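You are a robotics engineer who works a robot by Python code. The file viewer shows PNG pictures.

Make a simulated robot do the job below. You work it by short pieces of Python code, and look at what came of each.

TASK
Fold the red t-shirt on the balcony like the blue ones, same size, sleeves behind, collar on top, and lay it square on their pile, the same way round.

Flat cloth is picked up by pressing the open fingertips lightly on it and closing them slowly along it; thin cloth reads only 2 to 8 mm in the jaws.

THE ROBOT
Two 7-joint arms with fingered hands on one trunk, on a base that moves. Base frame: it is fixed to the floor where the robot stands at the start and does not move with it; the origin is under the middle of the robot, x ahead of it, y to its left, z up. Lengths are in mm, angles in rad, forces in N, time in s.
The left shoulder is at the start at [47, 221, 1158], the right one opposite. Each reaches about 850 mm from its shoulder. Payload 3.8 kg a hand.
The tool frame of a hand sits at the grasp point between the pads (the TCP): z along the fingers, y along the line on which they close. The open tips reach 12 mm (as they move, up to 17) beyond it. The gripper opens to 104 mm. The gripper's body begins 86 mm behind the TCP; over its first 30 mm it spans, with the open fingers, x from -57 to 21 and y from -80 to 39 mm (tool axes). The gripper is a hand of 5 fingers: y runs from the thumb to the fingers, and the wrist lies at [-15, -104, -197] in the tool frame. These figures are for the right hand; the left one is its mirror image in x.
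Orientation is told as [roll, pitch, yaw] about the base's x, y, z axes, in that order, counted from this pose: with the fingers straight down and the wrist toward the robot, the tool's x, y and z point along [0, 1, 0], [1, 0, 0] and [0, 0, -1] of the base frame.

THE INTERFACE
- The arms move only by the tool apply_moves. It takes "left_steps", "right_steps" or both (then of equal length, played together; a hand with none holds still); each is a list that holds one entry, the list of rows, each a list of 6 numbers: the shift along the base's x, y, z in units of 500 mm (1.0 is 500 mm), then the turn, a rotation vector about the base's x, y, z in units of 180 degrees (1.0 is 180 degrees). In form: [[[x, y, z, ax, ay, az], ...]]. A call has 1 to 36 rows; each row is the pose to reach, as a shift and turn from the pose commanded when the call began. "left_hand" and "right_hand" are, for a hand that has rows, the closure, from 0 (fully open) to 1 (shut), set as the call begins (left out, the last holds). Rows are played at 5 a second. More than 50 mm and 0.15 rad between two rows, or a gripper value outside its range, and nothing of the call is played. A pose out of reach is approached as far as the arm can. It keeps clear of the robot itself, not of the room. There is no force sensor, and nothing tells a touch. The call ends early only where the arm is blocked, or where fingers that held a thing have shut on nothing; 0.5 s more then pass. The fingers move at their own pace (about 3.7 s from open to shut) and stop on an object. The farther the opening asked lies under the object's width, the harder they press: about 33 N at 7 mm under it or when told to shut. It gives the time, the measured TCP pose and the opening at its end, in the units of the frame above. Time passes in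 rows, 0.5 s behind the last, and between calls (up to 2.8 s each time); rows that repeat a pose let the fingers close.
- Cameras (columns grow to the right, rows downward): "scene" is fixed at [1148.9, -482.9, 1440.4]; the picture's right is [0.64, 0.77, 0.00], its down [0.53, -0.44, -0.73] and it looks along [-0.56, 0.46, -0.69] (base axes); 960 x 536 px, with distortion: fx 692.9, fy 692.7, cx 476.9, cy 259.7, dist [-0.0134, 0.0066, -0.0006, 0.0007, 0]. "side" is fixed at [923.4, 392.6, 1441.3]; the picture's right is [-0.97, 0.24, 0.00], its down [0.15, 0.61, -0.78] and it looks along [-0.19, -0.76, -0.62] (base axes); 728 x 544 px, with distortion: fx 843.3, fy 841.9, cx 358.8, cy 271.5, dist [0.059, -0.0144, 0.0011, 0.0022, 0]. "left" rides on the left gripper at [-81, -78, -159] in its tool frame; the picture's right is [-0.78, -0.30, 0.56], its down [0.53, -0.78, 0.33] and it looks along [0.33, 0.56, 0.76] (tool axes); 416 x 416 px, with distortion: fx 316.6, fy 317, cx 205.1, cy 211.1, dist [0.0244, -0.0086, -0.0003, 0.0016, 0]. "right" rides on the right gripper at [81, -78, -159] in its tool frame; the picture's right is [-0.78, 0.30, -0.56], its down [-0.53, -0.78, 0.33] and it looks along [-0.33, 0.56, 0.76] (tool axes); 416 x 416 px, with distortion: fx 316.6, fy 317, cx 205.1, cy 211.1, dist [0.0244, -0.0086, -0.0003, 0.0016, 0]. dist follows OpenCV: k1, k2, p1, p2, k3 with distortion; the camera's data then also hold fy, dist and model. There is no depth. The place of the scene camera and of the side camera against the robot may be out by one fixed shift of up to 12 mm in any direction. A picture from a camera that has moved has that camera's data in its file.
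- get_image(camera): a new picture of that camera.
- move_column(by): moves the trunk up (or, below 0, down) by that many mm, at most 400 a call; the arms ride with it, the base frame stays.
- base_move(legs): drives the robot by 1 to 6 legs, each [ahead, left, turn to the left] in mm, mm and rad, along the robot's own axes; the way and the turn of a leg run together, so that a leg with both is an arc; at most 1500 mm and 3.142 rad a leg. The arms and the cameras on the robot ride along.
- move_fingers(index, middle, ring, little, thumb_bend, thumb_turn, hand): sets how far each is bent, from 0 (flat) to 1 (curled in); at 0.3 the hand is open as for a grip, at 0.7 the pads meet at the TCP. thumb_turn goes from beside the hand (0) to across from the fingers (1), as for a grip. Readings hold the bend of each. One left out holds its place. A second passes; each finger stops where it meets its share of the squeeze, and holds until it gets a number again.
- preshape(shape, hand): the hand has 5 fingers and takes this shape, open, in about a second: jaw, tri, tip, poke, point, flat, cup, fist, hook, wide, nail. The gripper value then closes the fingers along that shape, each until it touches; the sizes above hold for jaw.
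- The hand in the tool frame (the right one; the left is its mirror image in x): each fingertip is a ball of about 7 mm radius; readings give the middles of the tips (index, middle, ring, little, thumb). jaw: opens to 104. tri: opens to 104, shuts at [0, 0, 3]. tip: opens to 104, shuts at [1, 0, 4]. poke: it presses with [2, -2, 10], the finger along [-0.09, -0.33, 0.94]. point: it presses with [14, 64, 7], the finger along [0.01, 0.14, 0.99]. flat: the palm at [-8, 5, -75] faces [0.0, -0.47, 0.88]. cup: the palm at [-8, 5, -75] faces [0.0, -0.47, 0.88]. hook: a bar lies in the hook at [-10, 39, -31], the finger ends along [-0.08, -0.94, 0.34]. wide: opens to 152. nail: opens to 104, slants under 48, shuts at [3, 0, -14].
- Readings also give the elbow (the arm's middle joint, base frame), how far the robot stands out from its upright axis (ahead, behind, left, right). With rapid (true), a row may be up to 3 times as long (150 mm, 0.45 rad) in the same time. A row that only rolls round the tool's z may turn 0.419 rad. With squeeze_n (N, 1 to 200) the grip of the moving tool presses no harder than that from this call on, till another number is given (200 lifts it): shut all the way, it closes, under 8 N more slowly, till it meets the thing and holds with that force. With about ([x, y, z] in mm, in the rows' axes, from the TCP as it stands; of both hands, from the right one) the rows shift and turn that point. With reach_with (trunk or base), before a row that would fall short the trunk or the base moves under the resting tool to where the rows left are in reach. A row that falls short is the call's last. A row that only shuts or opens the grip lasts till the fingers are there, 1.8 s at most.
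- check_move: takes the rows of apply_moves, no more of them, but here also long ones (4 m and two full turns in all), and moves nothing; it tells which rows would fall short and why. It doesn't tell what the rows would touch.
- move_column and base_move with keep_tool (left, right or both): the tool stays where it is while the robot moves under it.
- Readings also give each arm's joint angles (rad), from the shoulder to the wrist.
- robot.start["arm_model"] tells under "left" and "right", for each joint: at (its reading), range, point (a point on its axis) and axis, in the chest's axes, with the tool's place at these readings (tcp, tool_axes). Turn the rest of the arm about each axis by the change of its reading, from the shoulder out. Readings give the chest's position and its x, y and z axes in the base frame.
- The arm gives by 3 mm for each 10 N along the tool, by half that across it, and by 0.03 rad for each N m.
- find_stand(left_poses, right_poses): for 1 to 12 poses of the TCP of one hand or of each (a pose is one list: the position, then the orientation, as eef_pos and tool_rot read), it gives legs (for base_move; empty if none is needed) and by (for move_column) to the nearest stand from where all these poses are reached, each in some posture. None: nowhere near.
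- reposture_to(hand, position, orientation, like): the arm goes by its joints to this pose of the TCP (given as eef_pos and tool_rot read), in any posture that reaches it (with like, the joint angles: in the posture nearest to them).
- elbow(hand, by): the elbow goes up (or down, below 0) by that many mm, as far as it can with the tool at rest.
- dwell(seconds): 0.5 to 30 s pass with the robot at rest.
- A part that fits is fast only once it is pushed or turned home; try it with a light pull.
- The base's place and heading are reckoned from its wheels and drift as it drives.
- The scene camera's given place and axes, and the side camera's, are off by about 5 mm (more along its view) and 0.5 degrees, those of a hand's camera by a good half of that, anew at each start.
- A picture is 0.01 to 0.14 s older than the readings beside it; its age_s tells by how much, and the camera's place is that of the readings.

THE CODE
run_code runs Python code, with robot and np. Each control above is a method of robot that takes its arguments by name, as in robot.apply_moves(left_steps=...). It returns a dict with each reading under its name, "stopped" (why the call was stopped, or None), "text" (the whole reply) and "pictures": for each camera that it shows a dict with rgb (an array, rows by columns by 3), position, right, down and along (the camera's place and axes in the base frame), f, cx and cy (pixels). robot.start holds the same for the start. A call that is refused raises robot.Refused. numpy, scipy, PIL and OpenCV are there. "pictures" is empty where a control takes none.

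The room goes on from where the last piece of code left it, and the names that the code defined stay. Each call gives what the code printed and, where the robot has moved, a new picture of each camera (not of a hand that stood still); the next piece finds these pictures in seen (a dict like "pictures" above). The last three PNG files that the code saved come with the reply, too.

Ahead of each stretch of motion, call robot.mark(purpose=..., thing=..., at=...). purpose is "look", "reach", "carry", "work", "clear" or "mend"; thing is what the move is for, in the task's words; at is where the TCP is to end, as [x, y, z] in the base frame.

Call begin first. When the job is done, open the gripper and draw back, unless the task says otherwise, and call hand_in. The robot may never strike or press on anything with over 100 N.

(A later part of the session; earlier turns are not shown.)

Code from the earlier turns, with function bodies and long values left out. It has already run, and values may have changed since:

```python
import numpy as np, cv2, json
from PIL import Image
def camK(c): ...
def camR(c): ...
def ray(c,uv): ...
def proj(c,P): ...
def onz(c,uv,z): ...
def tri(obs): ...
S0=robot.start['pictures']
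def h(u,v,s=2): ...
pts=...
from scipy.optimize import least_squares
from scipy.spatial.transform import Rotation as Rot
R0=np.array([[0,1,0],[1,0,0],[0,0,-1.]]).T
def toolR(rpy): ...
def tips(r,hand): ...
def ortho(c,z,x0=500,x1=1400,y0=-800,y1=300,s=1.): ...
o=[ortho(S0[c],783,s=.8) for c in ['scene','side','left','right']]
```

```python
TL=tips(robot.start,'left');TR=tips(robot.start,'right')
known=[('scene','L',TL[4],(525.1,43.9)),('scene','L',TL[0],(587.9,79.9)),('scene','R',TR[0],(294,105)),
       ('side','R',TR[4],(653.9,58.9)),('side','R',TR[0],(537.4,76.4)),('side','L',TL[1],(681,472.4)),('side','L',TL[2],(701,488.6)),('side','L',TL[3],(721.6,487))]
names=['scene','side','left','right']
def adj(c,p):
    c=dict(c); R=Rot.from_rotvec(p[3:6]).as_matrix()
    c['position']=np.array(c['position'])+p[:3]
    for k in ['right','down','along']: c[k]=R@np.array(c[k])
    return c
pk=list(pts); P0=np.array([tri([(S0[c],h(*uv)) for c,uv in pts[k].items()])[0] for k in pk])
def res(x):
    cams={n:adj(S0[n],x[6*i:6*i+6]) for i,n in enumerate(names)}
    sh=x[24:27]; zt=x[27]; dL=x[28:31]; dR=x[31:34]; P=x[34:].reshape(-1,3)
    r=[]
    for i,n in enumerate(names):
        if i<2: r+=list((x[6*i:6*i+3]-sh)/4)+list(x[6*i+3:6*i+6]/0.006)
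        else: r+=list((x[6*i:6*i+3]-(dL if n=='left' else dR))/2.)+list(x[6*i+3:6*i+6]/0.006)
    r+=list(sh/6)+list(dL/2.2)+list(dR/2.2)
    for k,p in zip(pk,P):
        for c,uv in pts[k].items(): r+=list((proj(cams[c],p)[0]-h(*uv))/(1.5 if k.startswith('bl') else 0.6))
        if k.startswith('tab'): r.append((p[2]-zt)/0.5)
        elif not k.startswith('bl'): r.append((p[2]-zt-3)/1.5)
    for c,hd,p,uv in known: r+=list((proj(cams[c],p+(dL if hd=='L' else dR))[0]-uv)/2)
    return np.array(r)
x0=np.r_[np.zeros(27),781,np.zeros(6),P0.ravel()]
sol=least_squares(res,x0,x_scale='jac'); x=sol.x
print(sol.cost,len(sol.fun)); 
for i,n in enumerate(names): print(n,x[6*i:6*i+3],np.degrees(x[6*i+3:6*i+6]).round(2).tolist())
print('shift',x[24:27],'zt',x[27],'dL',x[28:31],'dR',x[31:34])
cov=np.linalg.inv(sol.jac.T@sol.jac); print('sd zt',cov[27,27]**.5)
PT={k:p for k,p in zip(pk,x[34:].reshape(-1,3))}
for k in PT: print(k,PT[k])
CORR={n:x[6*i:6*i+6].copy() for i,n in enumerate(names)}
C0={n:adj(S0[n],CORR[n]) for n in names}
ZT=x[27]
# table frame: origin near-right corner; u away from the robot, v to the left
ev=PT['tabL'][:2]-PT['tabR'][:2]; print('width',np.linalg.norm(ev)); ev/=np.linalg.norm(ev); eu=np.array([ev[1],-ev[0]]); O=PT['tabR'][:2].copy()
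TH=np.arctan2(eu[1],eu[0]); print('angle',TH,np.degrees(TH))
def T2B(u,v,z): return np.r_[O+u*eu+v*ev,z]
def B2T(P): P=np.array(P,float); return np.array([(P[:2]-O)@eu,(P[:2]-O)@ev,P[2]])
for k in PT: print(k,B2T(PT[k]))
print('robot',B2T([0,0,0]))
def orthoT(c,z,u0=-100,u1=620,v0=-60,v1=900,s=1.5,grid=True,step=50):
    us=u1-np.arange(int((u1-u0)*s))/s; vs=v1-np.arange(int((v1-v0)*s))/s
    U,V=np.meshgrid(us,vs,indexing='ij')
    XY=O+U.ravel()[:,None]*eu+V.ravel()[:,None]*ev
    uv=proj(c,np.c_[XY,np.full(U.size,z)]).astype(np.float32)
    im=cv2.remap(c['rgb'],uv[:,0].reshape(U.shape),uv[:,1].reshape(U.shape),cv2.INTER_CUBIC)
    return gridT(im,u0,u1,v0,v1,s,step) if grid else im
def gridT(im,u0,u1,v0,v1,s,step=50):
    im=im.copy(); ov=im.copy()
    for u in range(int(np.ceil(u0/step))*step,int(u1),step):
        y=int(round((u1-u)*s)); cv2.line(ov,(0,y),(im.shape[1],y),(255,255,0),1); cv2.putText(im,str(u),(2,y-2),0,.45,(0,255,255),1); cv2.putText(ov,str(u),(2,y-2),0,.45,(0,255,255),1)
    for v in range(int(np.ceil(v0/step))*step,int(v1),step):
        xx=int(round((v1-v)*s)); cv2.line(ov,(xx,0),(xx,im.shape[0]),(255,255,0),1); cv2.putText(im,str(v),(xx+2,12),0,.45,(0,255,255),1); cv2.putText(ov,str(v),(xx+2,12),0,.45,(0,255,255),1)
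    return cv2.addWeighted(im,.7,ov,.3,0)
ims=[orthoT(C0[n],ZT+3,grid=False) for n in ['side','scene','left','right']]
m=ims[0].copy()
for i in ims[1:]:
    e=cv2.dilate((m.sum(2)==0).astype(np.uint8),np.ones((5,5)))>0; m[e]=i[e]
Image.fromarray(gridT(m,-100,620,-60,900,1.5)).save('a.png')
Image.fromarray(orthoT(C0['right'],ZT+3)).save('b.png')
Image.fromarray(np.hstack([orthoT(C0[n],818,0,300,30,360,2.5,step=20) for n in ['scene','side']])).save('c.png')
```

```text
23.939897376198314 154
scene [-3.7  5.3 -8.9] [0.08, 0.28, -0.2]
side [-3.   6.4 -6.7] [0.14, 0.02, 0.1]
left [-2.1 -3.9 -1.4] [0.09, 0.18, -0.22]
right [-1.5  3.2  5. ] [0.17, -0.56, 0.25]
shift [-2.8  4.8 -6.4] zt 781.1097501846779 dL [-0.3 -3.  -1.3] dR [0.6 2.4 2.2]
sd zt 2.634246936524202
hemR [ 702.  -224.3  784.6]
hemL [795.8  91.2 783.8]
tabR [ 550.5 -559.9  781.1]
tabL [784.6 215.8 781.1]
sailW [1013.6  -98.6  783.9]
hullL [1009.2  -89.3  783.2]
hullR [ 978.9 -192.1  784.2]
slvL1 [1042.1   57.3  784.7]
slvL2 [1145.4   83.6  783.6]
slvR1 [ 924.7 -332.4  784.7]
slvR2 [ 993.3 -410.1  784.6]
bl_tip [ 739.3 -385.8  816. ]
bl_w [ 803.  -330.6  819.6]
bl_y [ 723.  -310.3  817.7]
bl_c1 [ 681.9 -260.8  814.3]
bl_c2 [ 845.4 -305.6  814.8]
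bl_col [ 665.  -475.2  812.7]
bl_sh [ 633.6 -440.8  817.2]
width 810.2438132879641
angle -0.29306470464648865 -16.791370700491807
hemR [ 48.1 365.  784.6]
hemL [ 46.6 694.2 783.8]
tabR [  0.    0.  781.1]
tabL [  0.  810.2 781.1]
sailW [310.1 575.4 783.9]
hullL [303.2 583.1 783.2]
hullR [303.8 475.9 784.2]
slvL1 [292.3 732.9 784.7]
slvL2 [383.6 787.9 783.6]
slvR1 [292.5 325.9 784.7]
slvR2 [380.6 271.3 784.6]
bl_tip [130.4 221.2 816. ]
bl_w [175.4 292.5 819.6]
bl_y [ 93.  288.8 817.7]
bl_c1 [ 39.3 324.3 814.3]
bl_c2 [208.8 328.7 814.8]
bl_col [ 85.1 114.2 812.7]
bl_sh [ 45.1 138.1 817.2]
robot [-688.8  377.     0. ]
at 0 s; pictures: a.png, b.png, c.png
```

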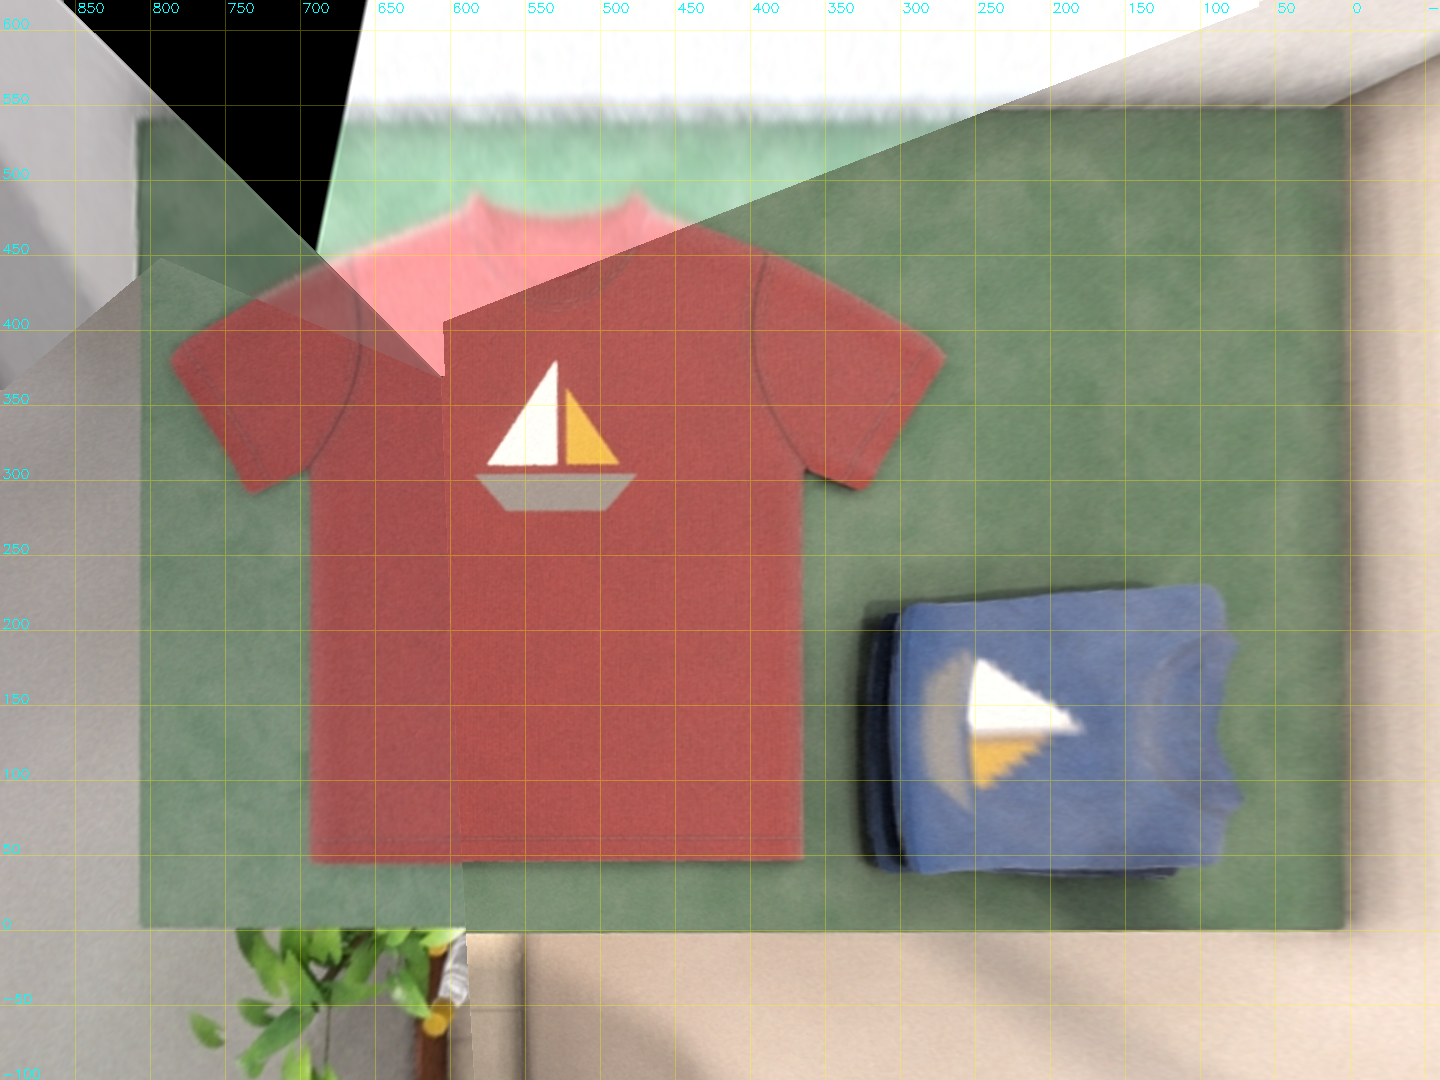

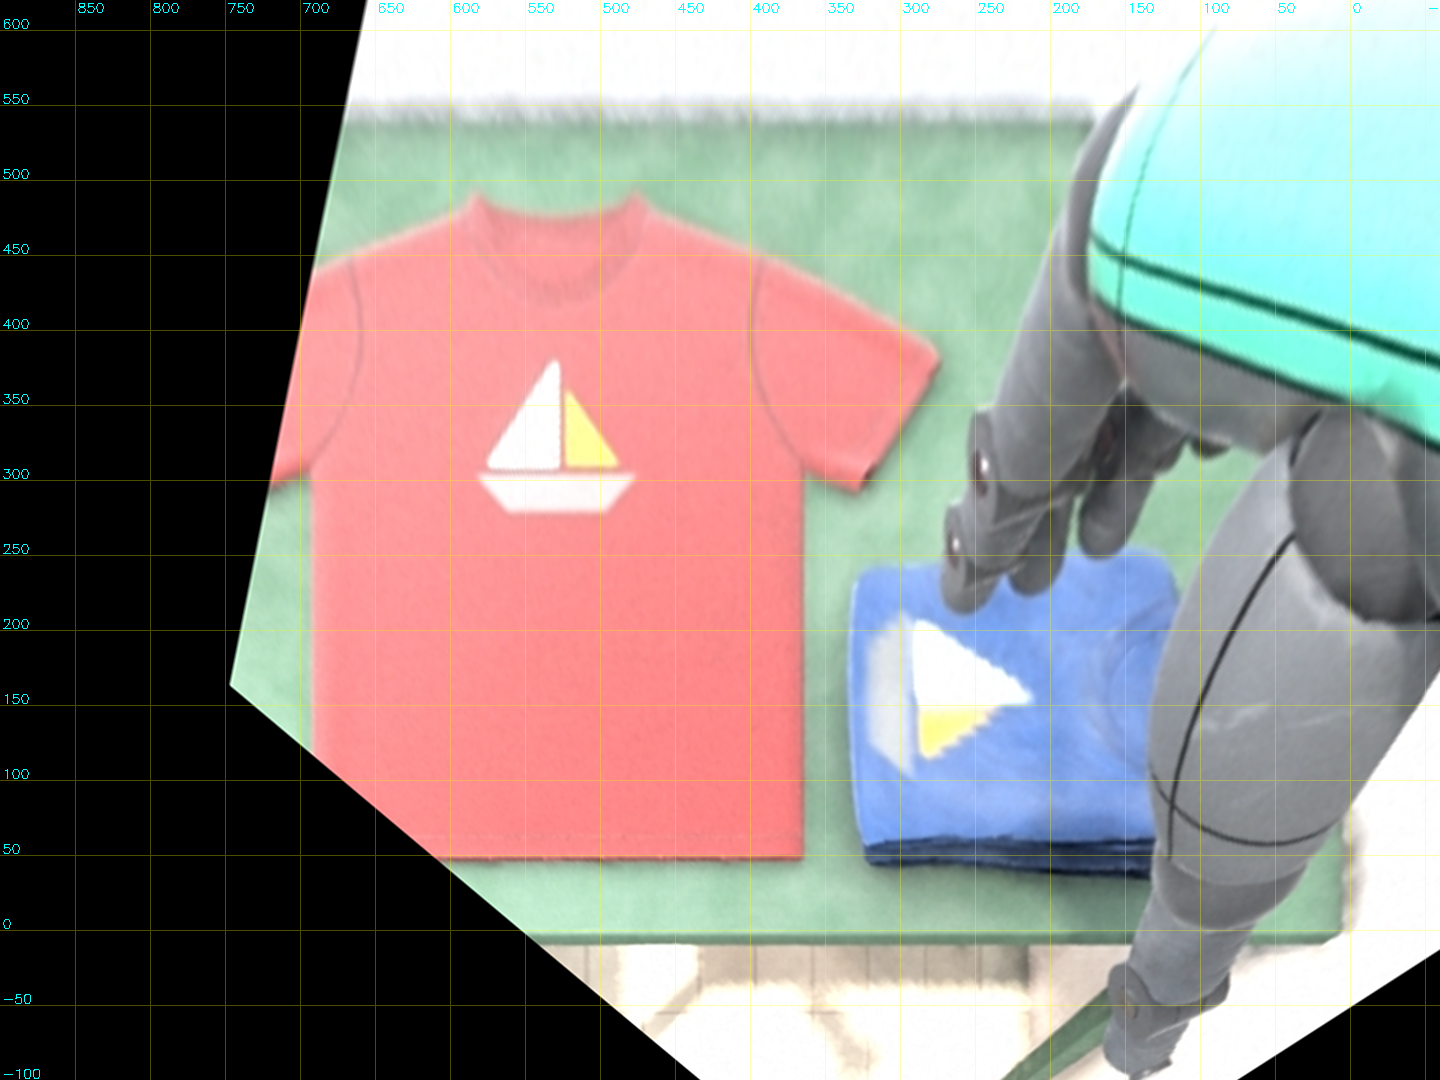

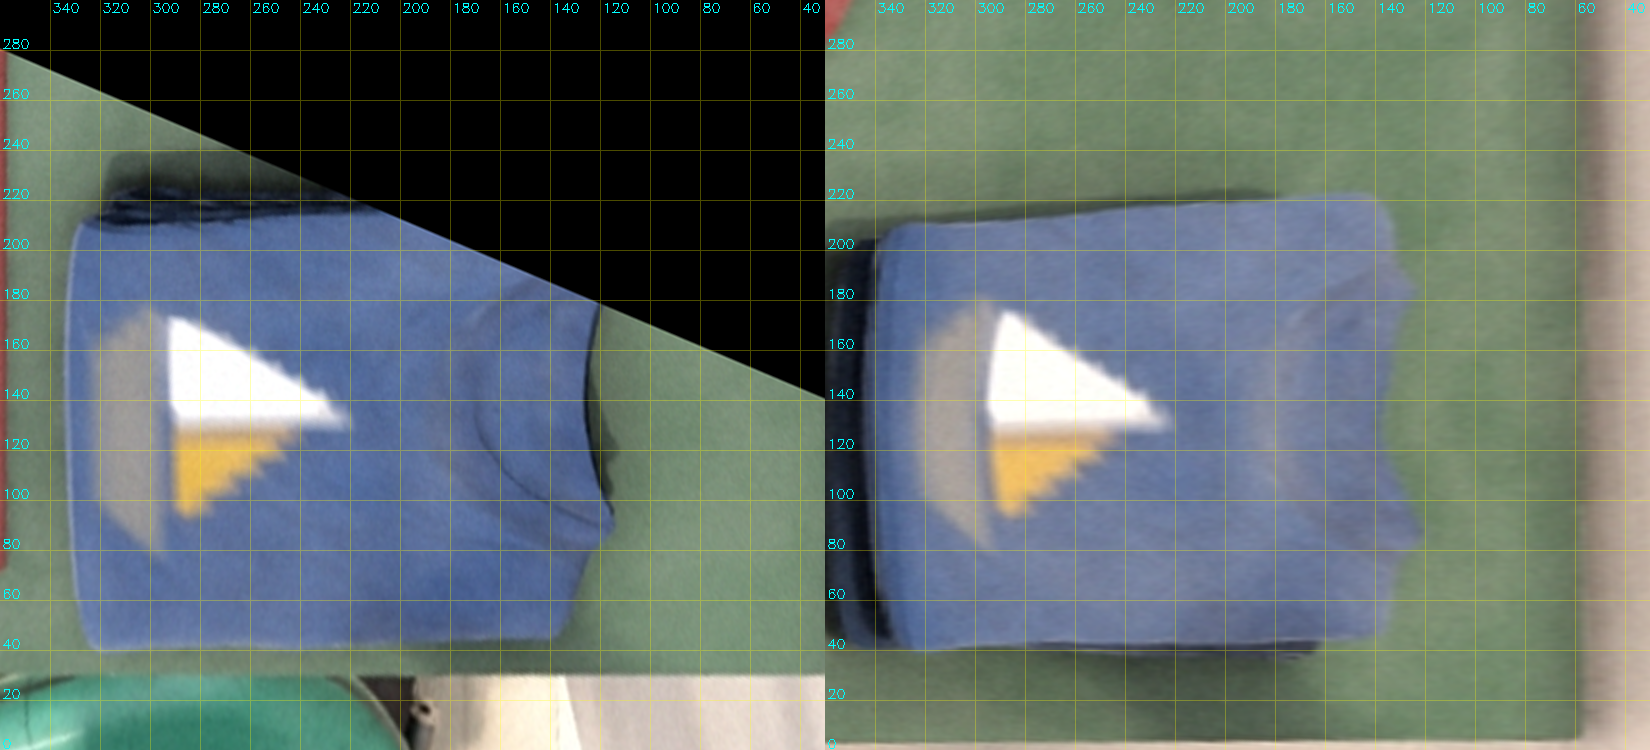

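```python
for nm,c,uv in [('Rwall','side',(945,1016)),('Rwall','side',(1400,1035)),('Lskirt','scene',(1075,505)),('Lskirt','scene',(800,140)),('Lskirt','left',(538,675)),('Lskirt','left',(511,470)),
  ('legL','left',(688,556)),('legR','right',(200,705)),('door','scene',(320,410)),('door','scene',(372,800)),('pot','left',(690,800)),('bucket','scene',(385,298)),('baseF','scene',(880,660)),('baseR','scene',(480,780))]:
    print(nm,B2T(onz(C0[c],h(*uv),0)))
# parapet cap lower edge on planes v=const
def onv(c,uv,v):
    o,d=ray(c,uv); t=(v-B2T(o)[1])/(d[:2]@ev); return B2T(o+t*d)
for v in [900,950,1000]:
    print(v,onv(C0['scene'],h(1620,0),v),onv(C0['scene'],h(1919,165),v), onv(C0['left'],h(0,120),v), onv(C0['left'],h(40,0),v))
print('corner R',onv(C0['side'],h(125,345),-20),onv(C0['side'],h(35,0),-20))
print('corner L',[onv(C0['left'],h(395,245),v) for v in (900,950,1000)],[onv(C0['left'],h(130,0),v) for v in (900,950,1000)])
print('bottle',tri([(C0['scene'],h(1089,508))]*1+[(C0['scene'],h(1089,508))])[0] if 0 else '')
print('leaf', [B2T(onz(C0['scene'],h(1160,425),z)) for z in (300,400,500)])
def crop(c,x0,y0,x1,y1,s): return cv2.resize(c['rgb'][y0:y1,x0:x1],None,fx=s,fy=s,interpolation=cv2.INTER_CUBIC)
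Image.fromarray(np.hstack([crop(S0['left'],190,0,340,190,5),crop(S0['right'],110,20,260,210,5)])).save('a.png')
Image.fromarray(crop(S0['scene'],160,340,460,536,5)).save('b.png')
Image.fromarray(crop(S0['side'],0,190,440,500,4)).save('c.png')
```

```text
Rwall [-102.1  -13.8    0. ]
Rwall [-546.5  -18.2    0. ]
Lskirt [-815.2 1028.3    0. ]
Lskirt [-2076.8  1008.3     0. ]
Lskirt [-134.9 1065.     0. ]
Lskirt [ 269.2 1061.7    0. ]
legL [ 29.8 759.7   0. ]
legR [29.4 45.   0. ]
door [-1516.    -15.1     0. ]
door [-674.4  -21.3    0. ]
pot [-331.   845.4    0. ]
bucket [-1812.5   122.2     0. ]
baseF [-640.7  643.5    0. ]
baseR [-652.4  108.1   -0. ]
900 [ -17.2  900.  1109.3] [ 181.8  900.  1106.5] [ 139.1  900.  1082.1] [ 258.8  900.  1080.2]
950 [ -60.5  950.  1084.5] [ 153.8  950.  1081.5] [ 189.9  950.  1068. ] [ 327.1  950.  1065.8]
1000 [-103.8 1000.  1059.7] [ 125.7 1000.  1056.5] [ 240.8 1000.  1053.9] [ 395.5 1000.  1051.4]
corner R [564.  -20.  765.3] [ 563.2  -20.  1023.1]
corner L [array([343.5, 900. , 649.1]), array([424.3, 950. , 571.6]), array([ 505.1, 1000. ,  494. ])] [array([ 337.3,  900. , 1022.4]), array([417.2, 950. , 999.5]), array([ 497.1, 1000. ,  976.7])]
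bottle 
leaf [array([-622.9, 1034.3,  300. ]), array([-519.7,  965. ,  400. ]), array([-416.4,  895.7,  500. ])]
at 0 s; pictures: a.png, b.png, c.png
```

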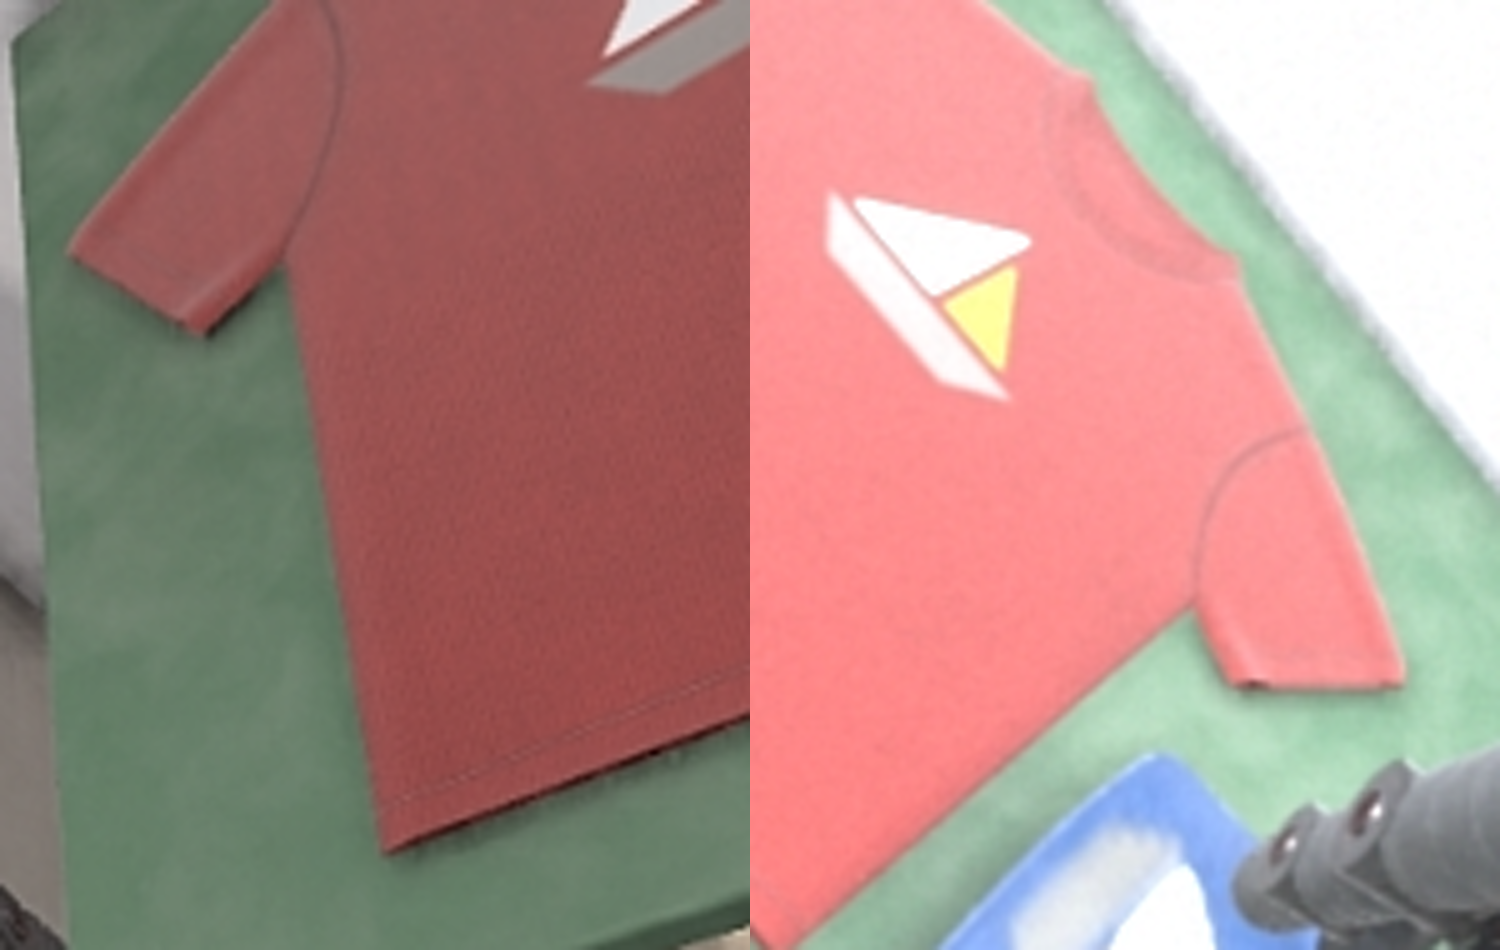

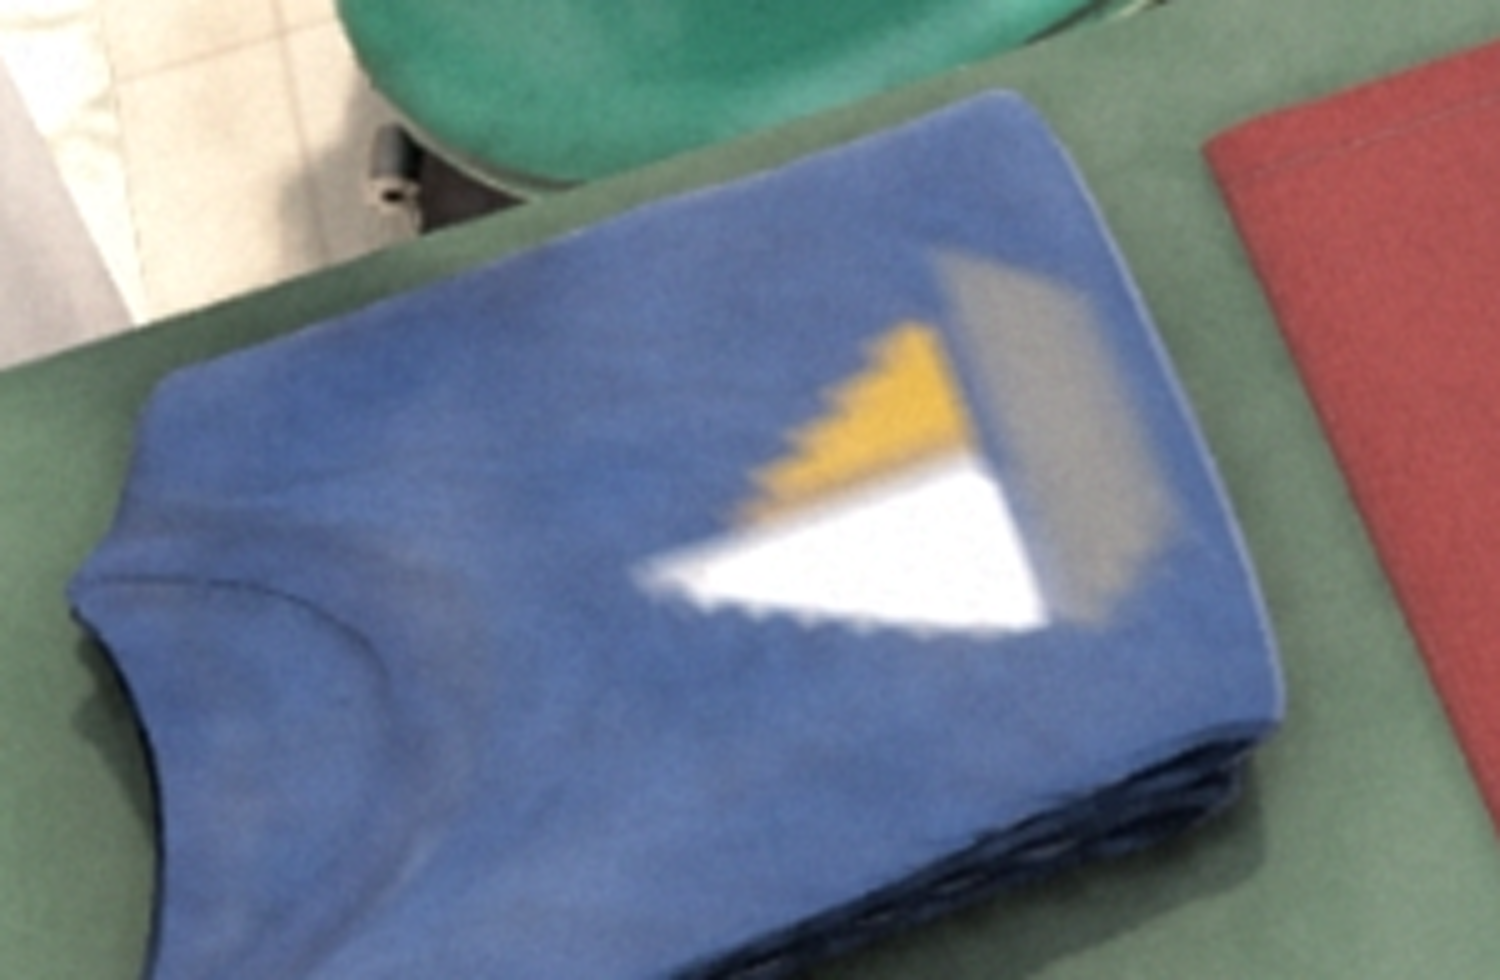

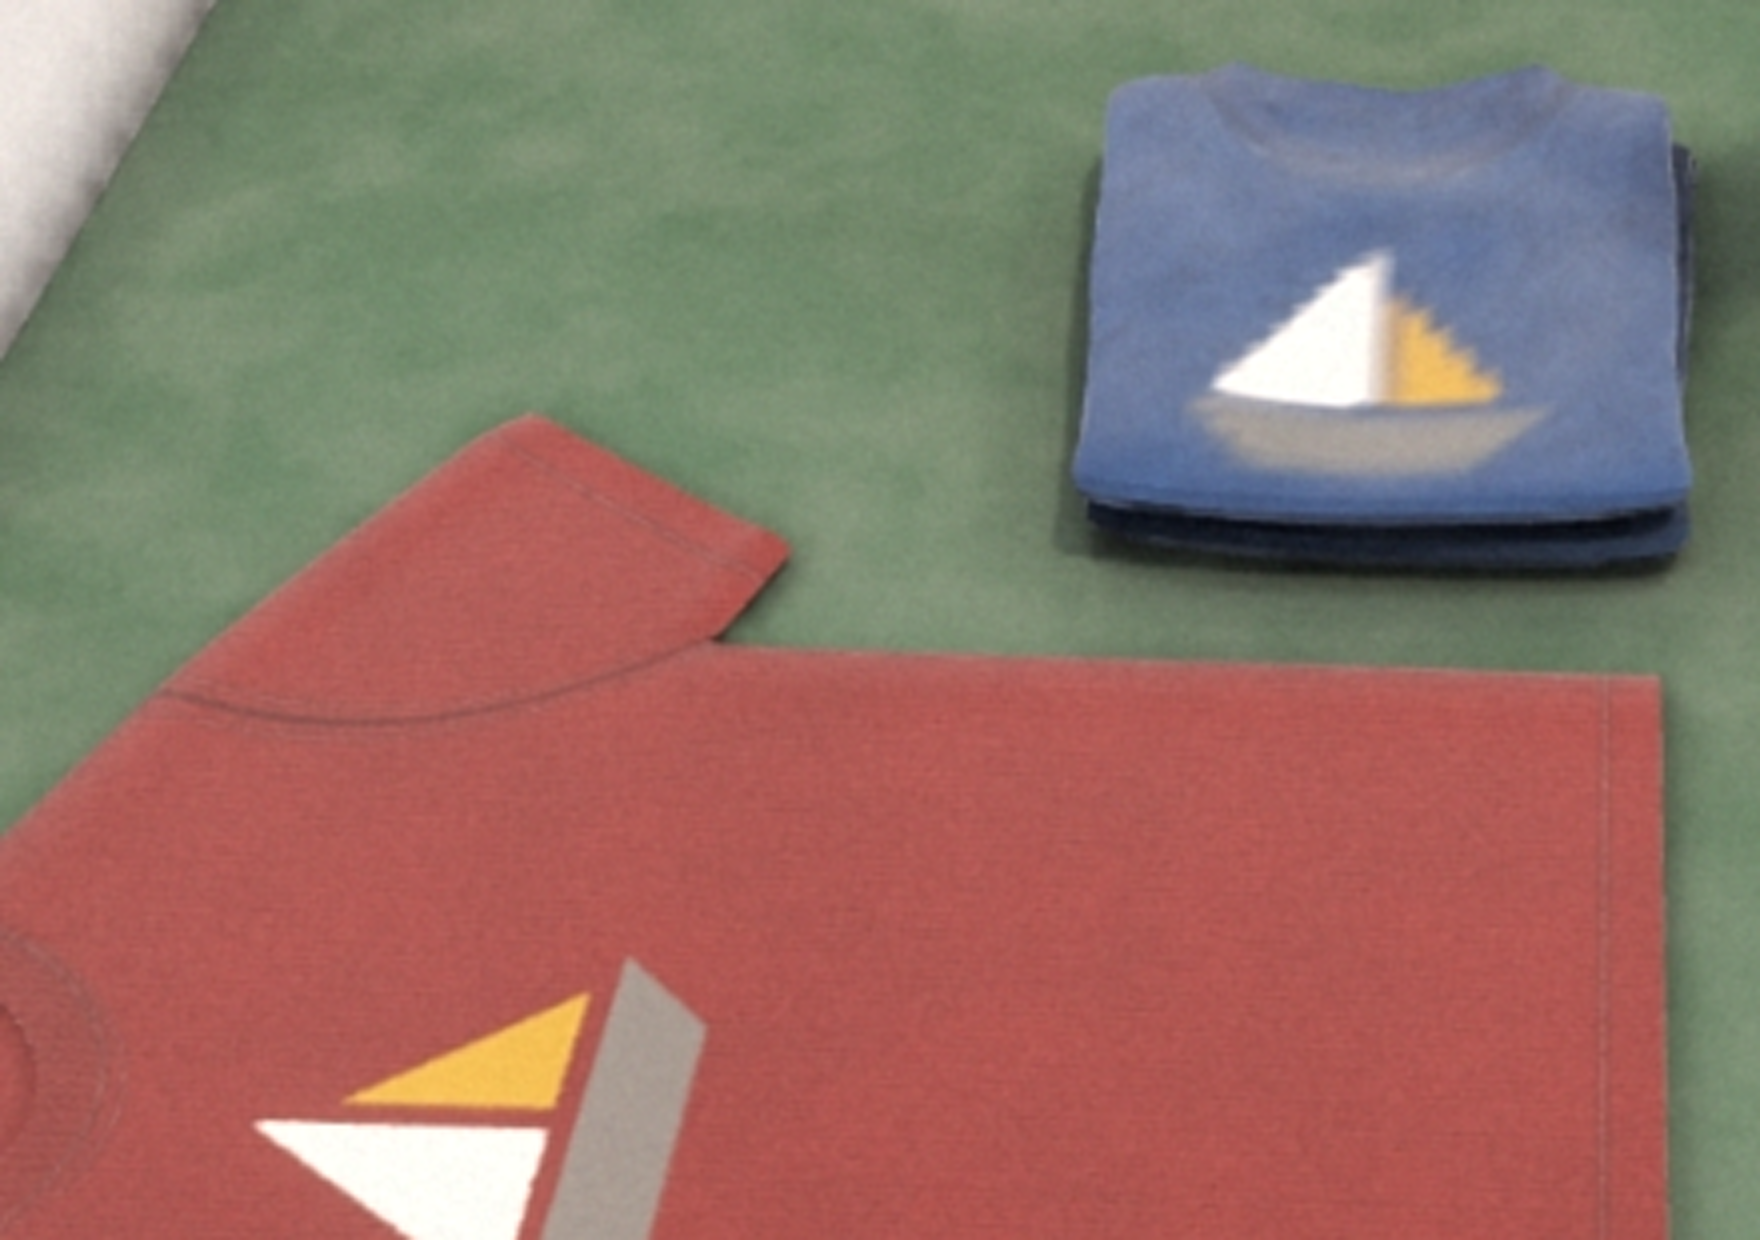

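```python
import time, os
print(os.cpu_count())
AM=robot.start['arm_model']
def rodr(a,t):
    K=np.array([[0,-a[2],a[1]],[a[2],0,-a[0]],[-a[1],a[0],0]]); return np.eye(3)+np.sin(t)*K+(1-np.cos(t))*K@K
AMn={hd:dict(at=np.array(AM[hd]['at']),pt=np.array(AM[hd]['point']),ax=np.array([np.array(a)/np.linalg.norm(a) for a in AM[hd]['axis']]),tcp=np.array(AM[hd]['tcp']),R=np.array(AM[hd]['tool_axes']).T,rng=np.array(AM[hd]['range'])) for hd in AM}
def fk(hd,q):
    m=AMn[hd]; R=np.eye(3); t=np.zeros(3); P=[];A=[]
    for i in range(7):
        p=R@m['pt'][i]+t; a=R@m['ax'][i]; P.append(p);A.append(a)
        Ri=rodr(a,q[i]-m['at'][i]); R=Ri@R; t=Ri@(t-p)+p
    return R@m['tcp']+t, R@m['R'], np.array(P), np.array(A)
for hd in ['left','right']:
    p,R,P,A=fk(hd,np.zeros(7)); print(hd,p,'\n',P,'\n',A.round(2).tolist(),R.round(2).tolist())
    Rc=np.array(robot.start['chest axes']).T; pc=np.array(robot.start['chest position'])
    p,R,P,A=fk(hd,AMn[hd]['at']); print(pc+Rc@p,(pc+P@Rc.T))
r=robot.check_move(left_steps=[[[0.1,0,-0.1,0,0,-0.3]]]); print(r)
Image.fromarray(np.hstack([orthoT(C0['scene'],z,-1100,-200,0,1100,.8,step=100) for z in (150,250)])).save('a.png')
Image.fromarray(np.hstack([orthoT(C0[c],400,-800,0,500,1200,1.,step=100) for c in ('scene','left')])).save('b.png')
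```

```text
2
left [   4.8  206.1 -840.3] 
 [[  39.6  152.1    0.2]
 [  39.6  221.1    0.2]
 [  39.7  221.1  -87.4]
 [  69.3  221.1 -291.9]
 [  39.8  221.1 -396.8]
 [  39.9  221.1 -619.9]
 [  40.   221.1 -674.9]] 
 [[0.0, -1.0, 0.0], [1.0, 0.0, 0.0], [-0.0, -0.0, 1.0], [0.0, -1.0, -0.0], [-0.0, -0.0, 1.0], [-0.0, -1.0, -0.0], [-0.0, -0.0, 1.0]] [[-0.0, 0.8, -0.6], [1.0, 0.0, 0.0], [0.0, -0.6, -0.8]]
[ 591.6  119.7 1021.6] [[  47.1  152.2 1158.1]
 [  47.1  221.2 1158.1]
 [ 115.3  260.9 1120. ]
 [ 293.   336.1 1046. ]
 [ 372.3  278.9 1094.1]
 [ 487.3  134.2 1219. ]
 [ 520.4  134.4 1175. ]]
right [   4.5 -206.  -840.2] 
 [[  39.6 -152.     0.2]
 [  39.6 -221.1    0.2]
 [  39.7 -221.1  -87.4]
 [  69.3 -221.  -291.8]
 [  39.7 -221.  -396.8]
 [  39.7 -221.  -619.8]
 [  39.7 -221.  -674.8]] 
 [[0.0, -1.0, 0.0], [-1.0, 0.0, -0.0], [0.0, 0.0, -1.0], [-0.0, -1.0, -0.0], [0.0, 0.0, -1.0], [-0.0, -1.0, -0.0], [0.0, 0.0, -1.0]] [[0.0, 0.8, -0.6], [1.0, 0.0, 0.0], [0.0, -0.6, -0.8]]
[ 534.8 -251.3 1095.2] [[  47.1 -151.9 1158.1]
 [  47.1 -221.  1158.1]
 [ 102.2 -278.4 1121.4]
 [ 251.9 -404.2 1054.9]
 [ 326.1 -370.4 1127.4]
 [ 431.7 -265.2 1293.3]
 [ 464.5 -265.5 1249.1]]
{'stopped': None, 'text': 'every row is in reach\nleft fingertips at the last pose, as now bent (base frame): [[671.0, 69.0, 968.0], [685.0, 79.0, 967.0], [700.0, 88.0, 971.0], [710.0, 99.0, 990.0], [607.0, 167.0, 970.0]]', 'every row is in reach': '', 'left fingertips at the last pose, as now bent (base frame)': [[671.0, 69.0, 968.0], [685.0, 79.0, 967.0], [700.0, 88.0, 971.0], [710.0, 99.0, 990.0], [607.0, 167.0, 970.0]], 'pictures': {}}
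at 0 s; pictures: scene, side, a.png, b.png
```

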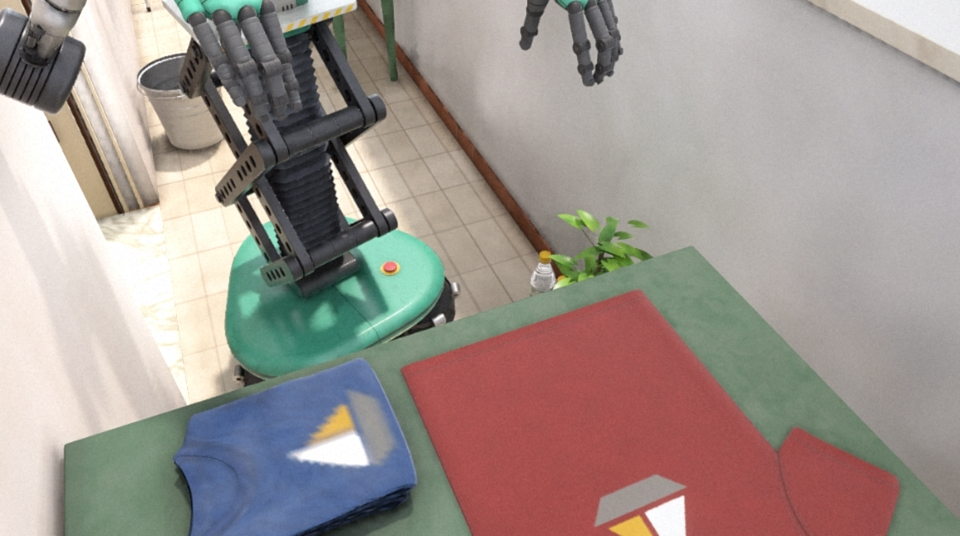

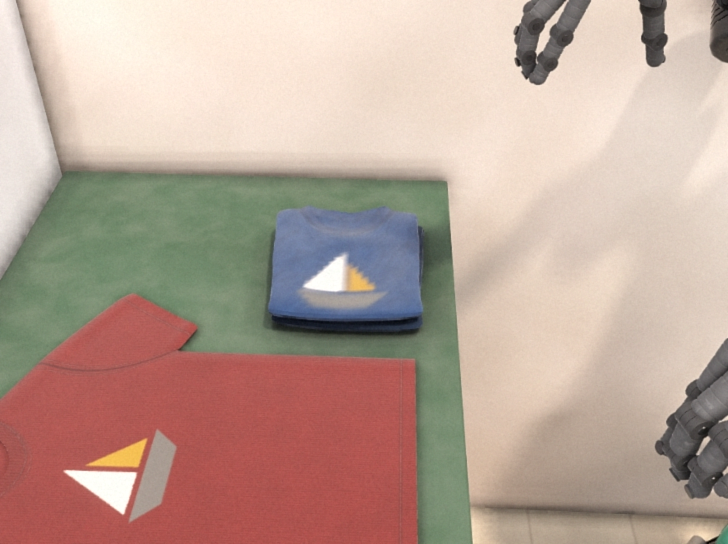

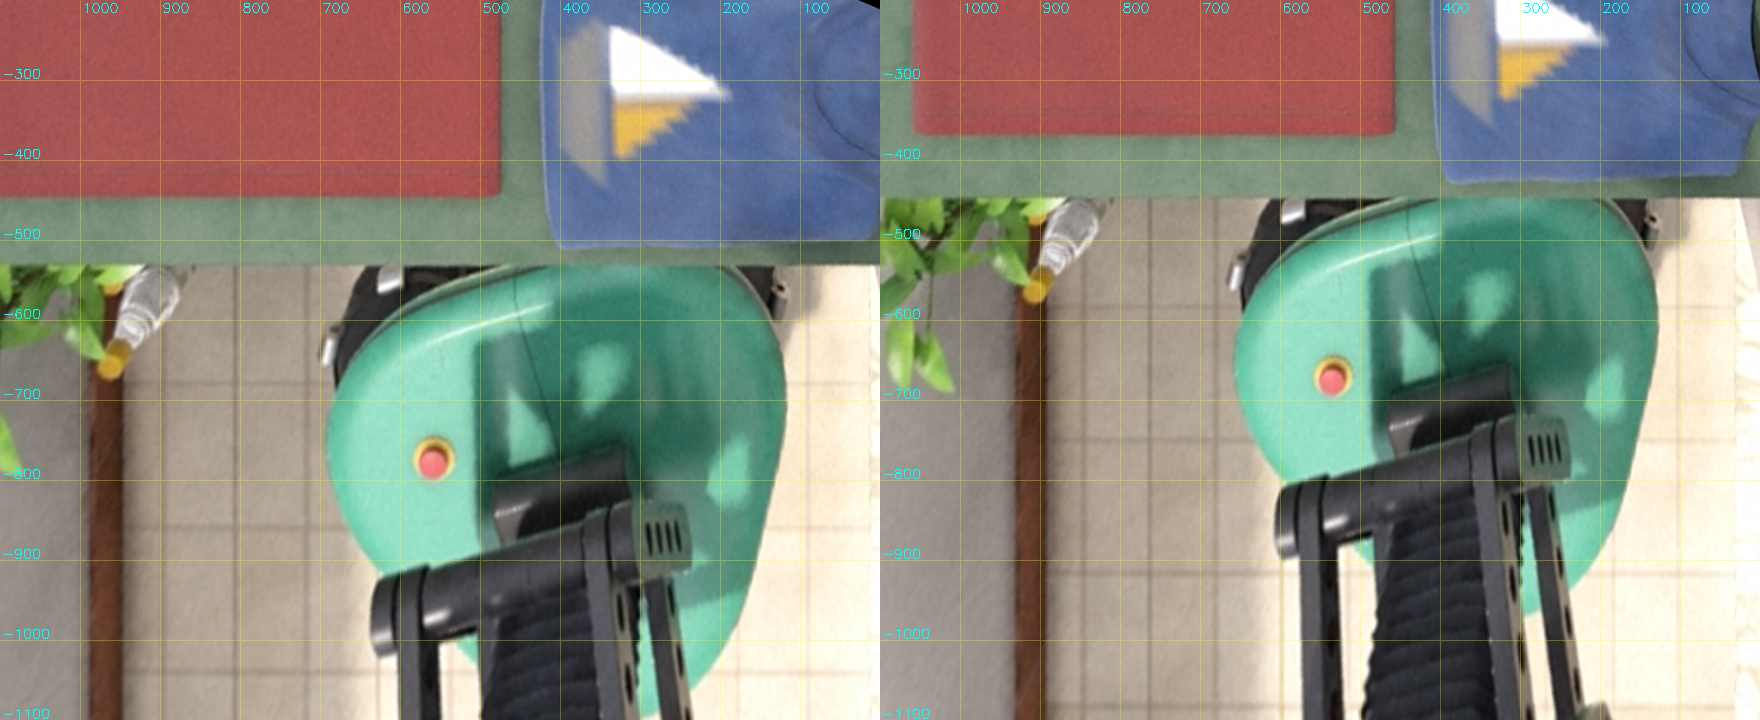

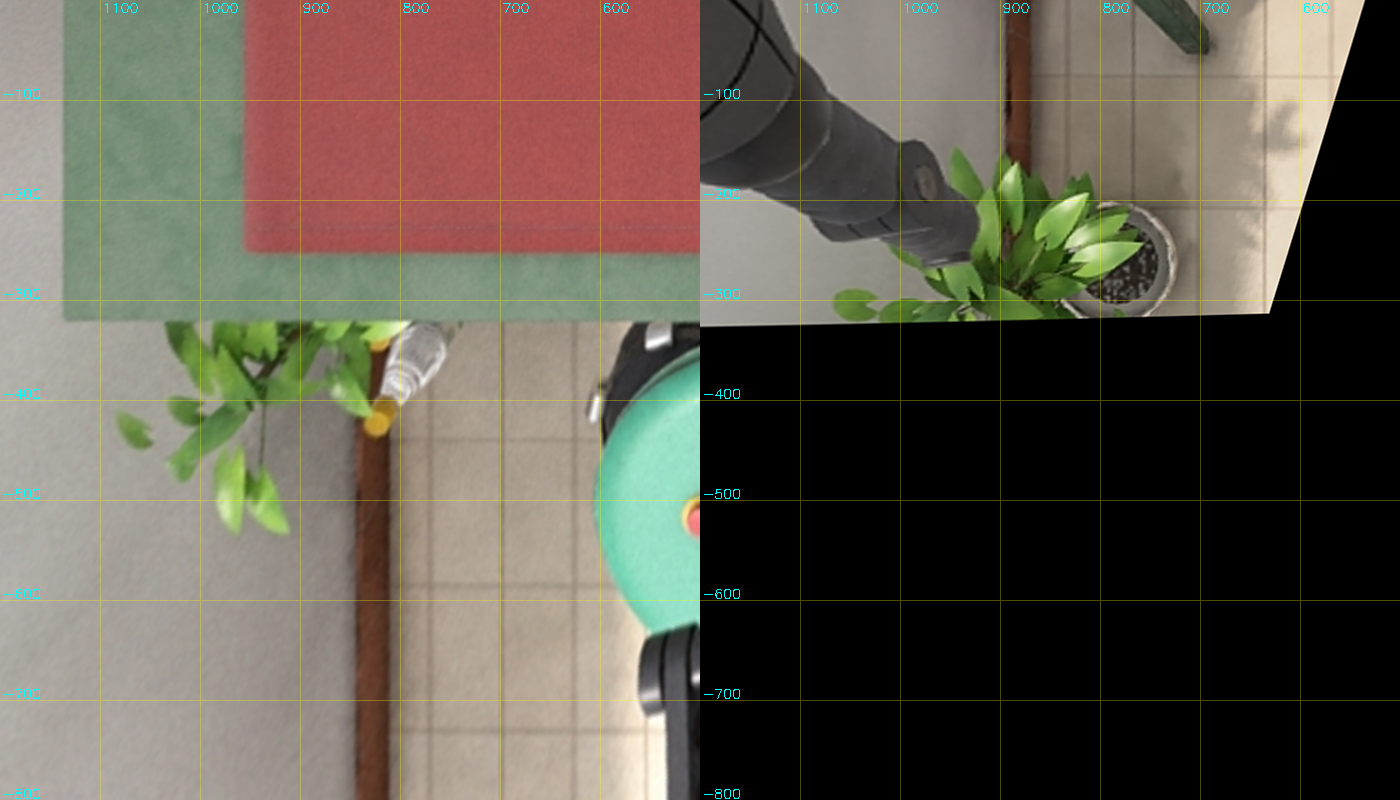

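```python
def ony(c,uv,y):
    o,d=ray(c,uv); return o+d*(y-o[1])/d[1]
for nm,uv in [('lowbar',(668,492)),('midbar',(645,260)),('foot',(660,560)),('plat',(610,47)),('platL',(712,12)),('bellows',(620,400)),('bellows top',(590,75)),('base front',(765,675))]:
    print(nm,[ony(C0['scene'],h(*uv),y) for y in (0,)], ony(C0['scene'],h(*uv),130))
def Rz(a): return Rot.from_euler('z',a).as_matrix()
def RT(yaw,tilt=0,pitch=0):
    # tool orientation in base frame: yaw (deg, table frame), tilt about the closing axis, pitch about tool x
    return Rz(TH+np.radians(yaw))@R0@Rot.from_euler('y',np.radians(tilt)).as_matrix()@Rot.from_euler('x',np.radians(pitch)).as_matrix()
def rpy(R): return Rot.from_matrix(R@R0.T).as_euler('xyz')
def pose(u,v,z,yaw,tilt=0,pitch=0): return list(map(float,np.r_[T2B(u,v,z),rpy(RT(yaw,tilt,pitch))]))
for nm,L,Rr in [('G1',[pose(450,617,792,-90),pose(450,600,1150,-90),pose(450,430,960,-90)],[pose(70,617,792,90),pose(70,600,1150,90),pose(70,430,960,90)]),
   ('pile',[pose(195,125,1050,-110),pose(195,330,840,-110)],[pose(65,125,1050,-70),pose(65,330,840,-70)])]:
    r=robot.find_stand(left_poses=L,right_poses=Rr); print(nm,r['text'])
import shutil; print(shutil.which('gcc'),shutil.which('cc'),shutil.which('g++'))
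```

```text
lowbar [array([ 84.7,   0. , 421.9])] [-204.  130.  147.]
midbar [array([131.3,   0. , 739.5])] [-144.7  130.   551.1]
foot [array([ 25.7,   0. , 272.4])] [-279.   130.   -43.1]
plat [array([137.1,   0. , 944. ])] [-137.2  130.   811.2]
platL [array([ 308.4,    0. , 1028.5])] [ 80.7 130.  918.8]
bellows [array([  7.9,  -0. , 502.7])] [-301.6  130.   249.9]
bellows top [array([ 89. ,  -0. , 902.6])] [-198.4  130.   758.6]
base front [array([244.3,   0. , 259.9])] [ -0.9 130.  -59. ]
G1 legs: [[525.0, -75.0, 0.0], [0.0, 0.0, -0.524]]
by: -100.0
pile legs: [[375.0, -75.0, 0.0], [0.0, 0.0, -1.047]]
by: 0.0
None None None
at 0 s; pictures: scene, side
```

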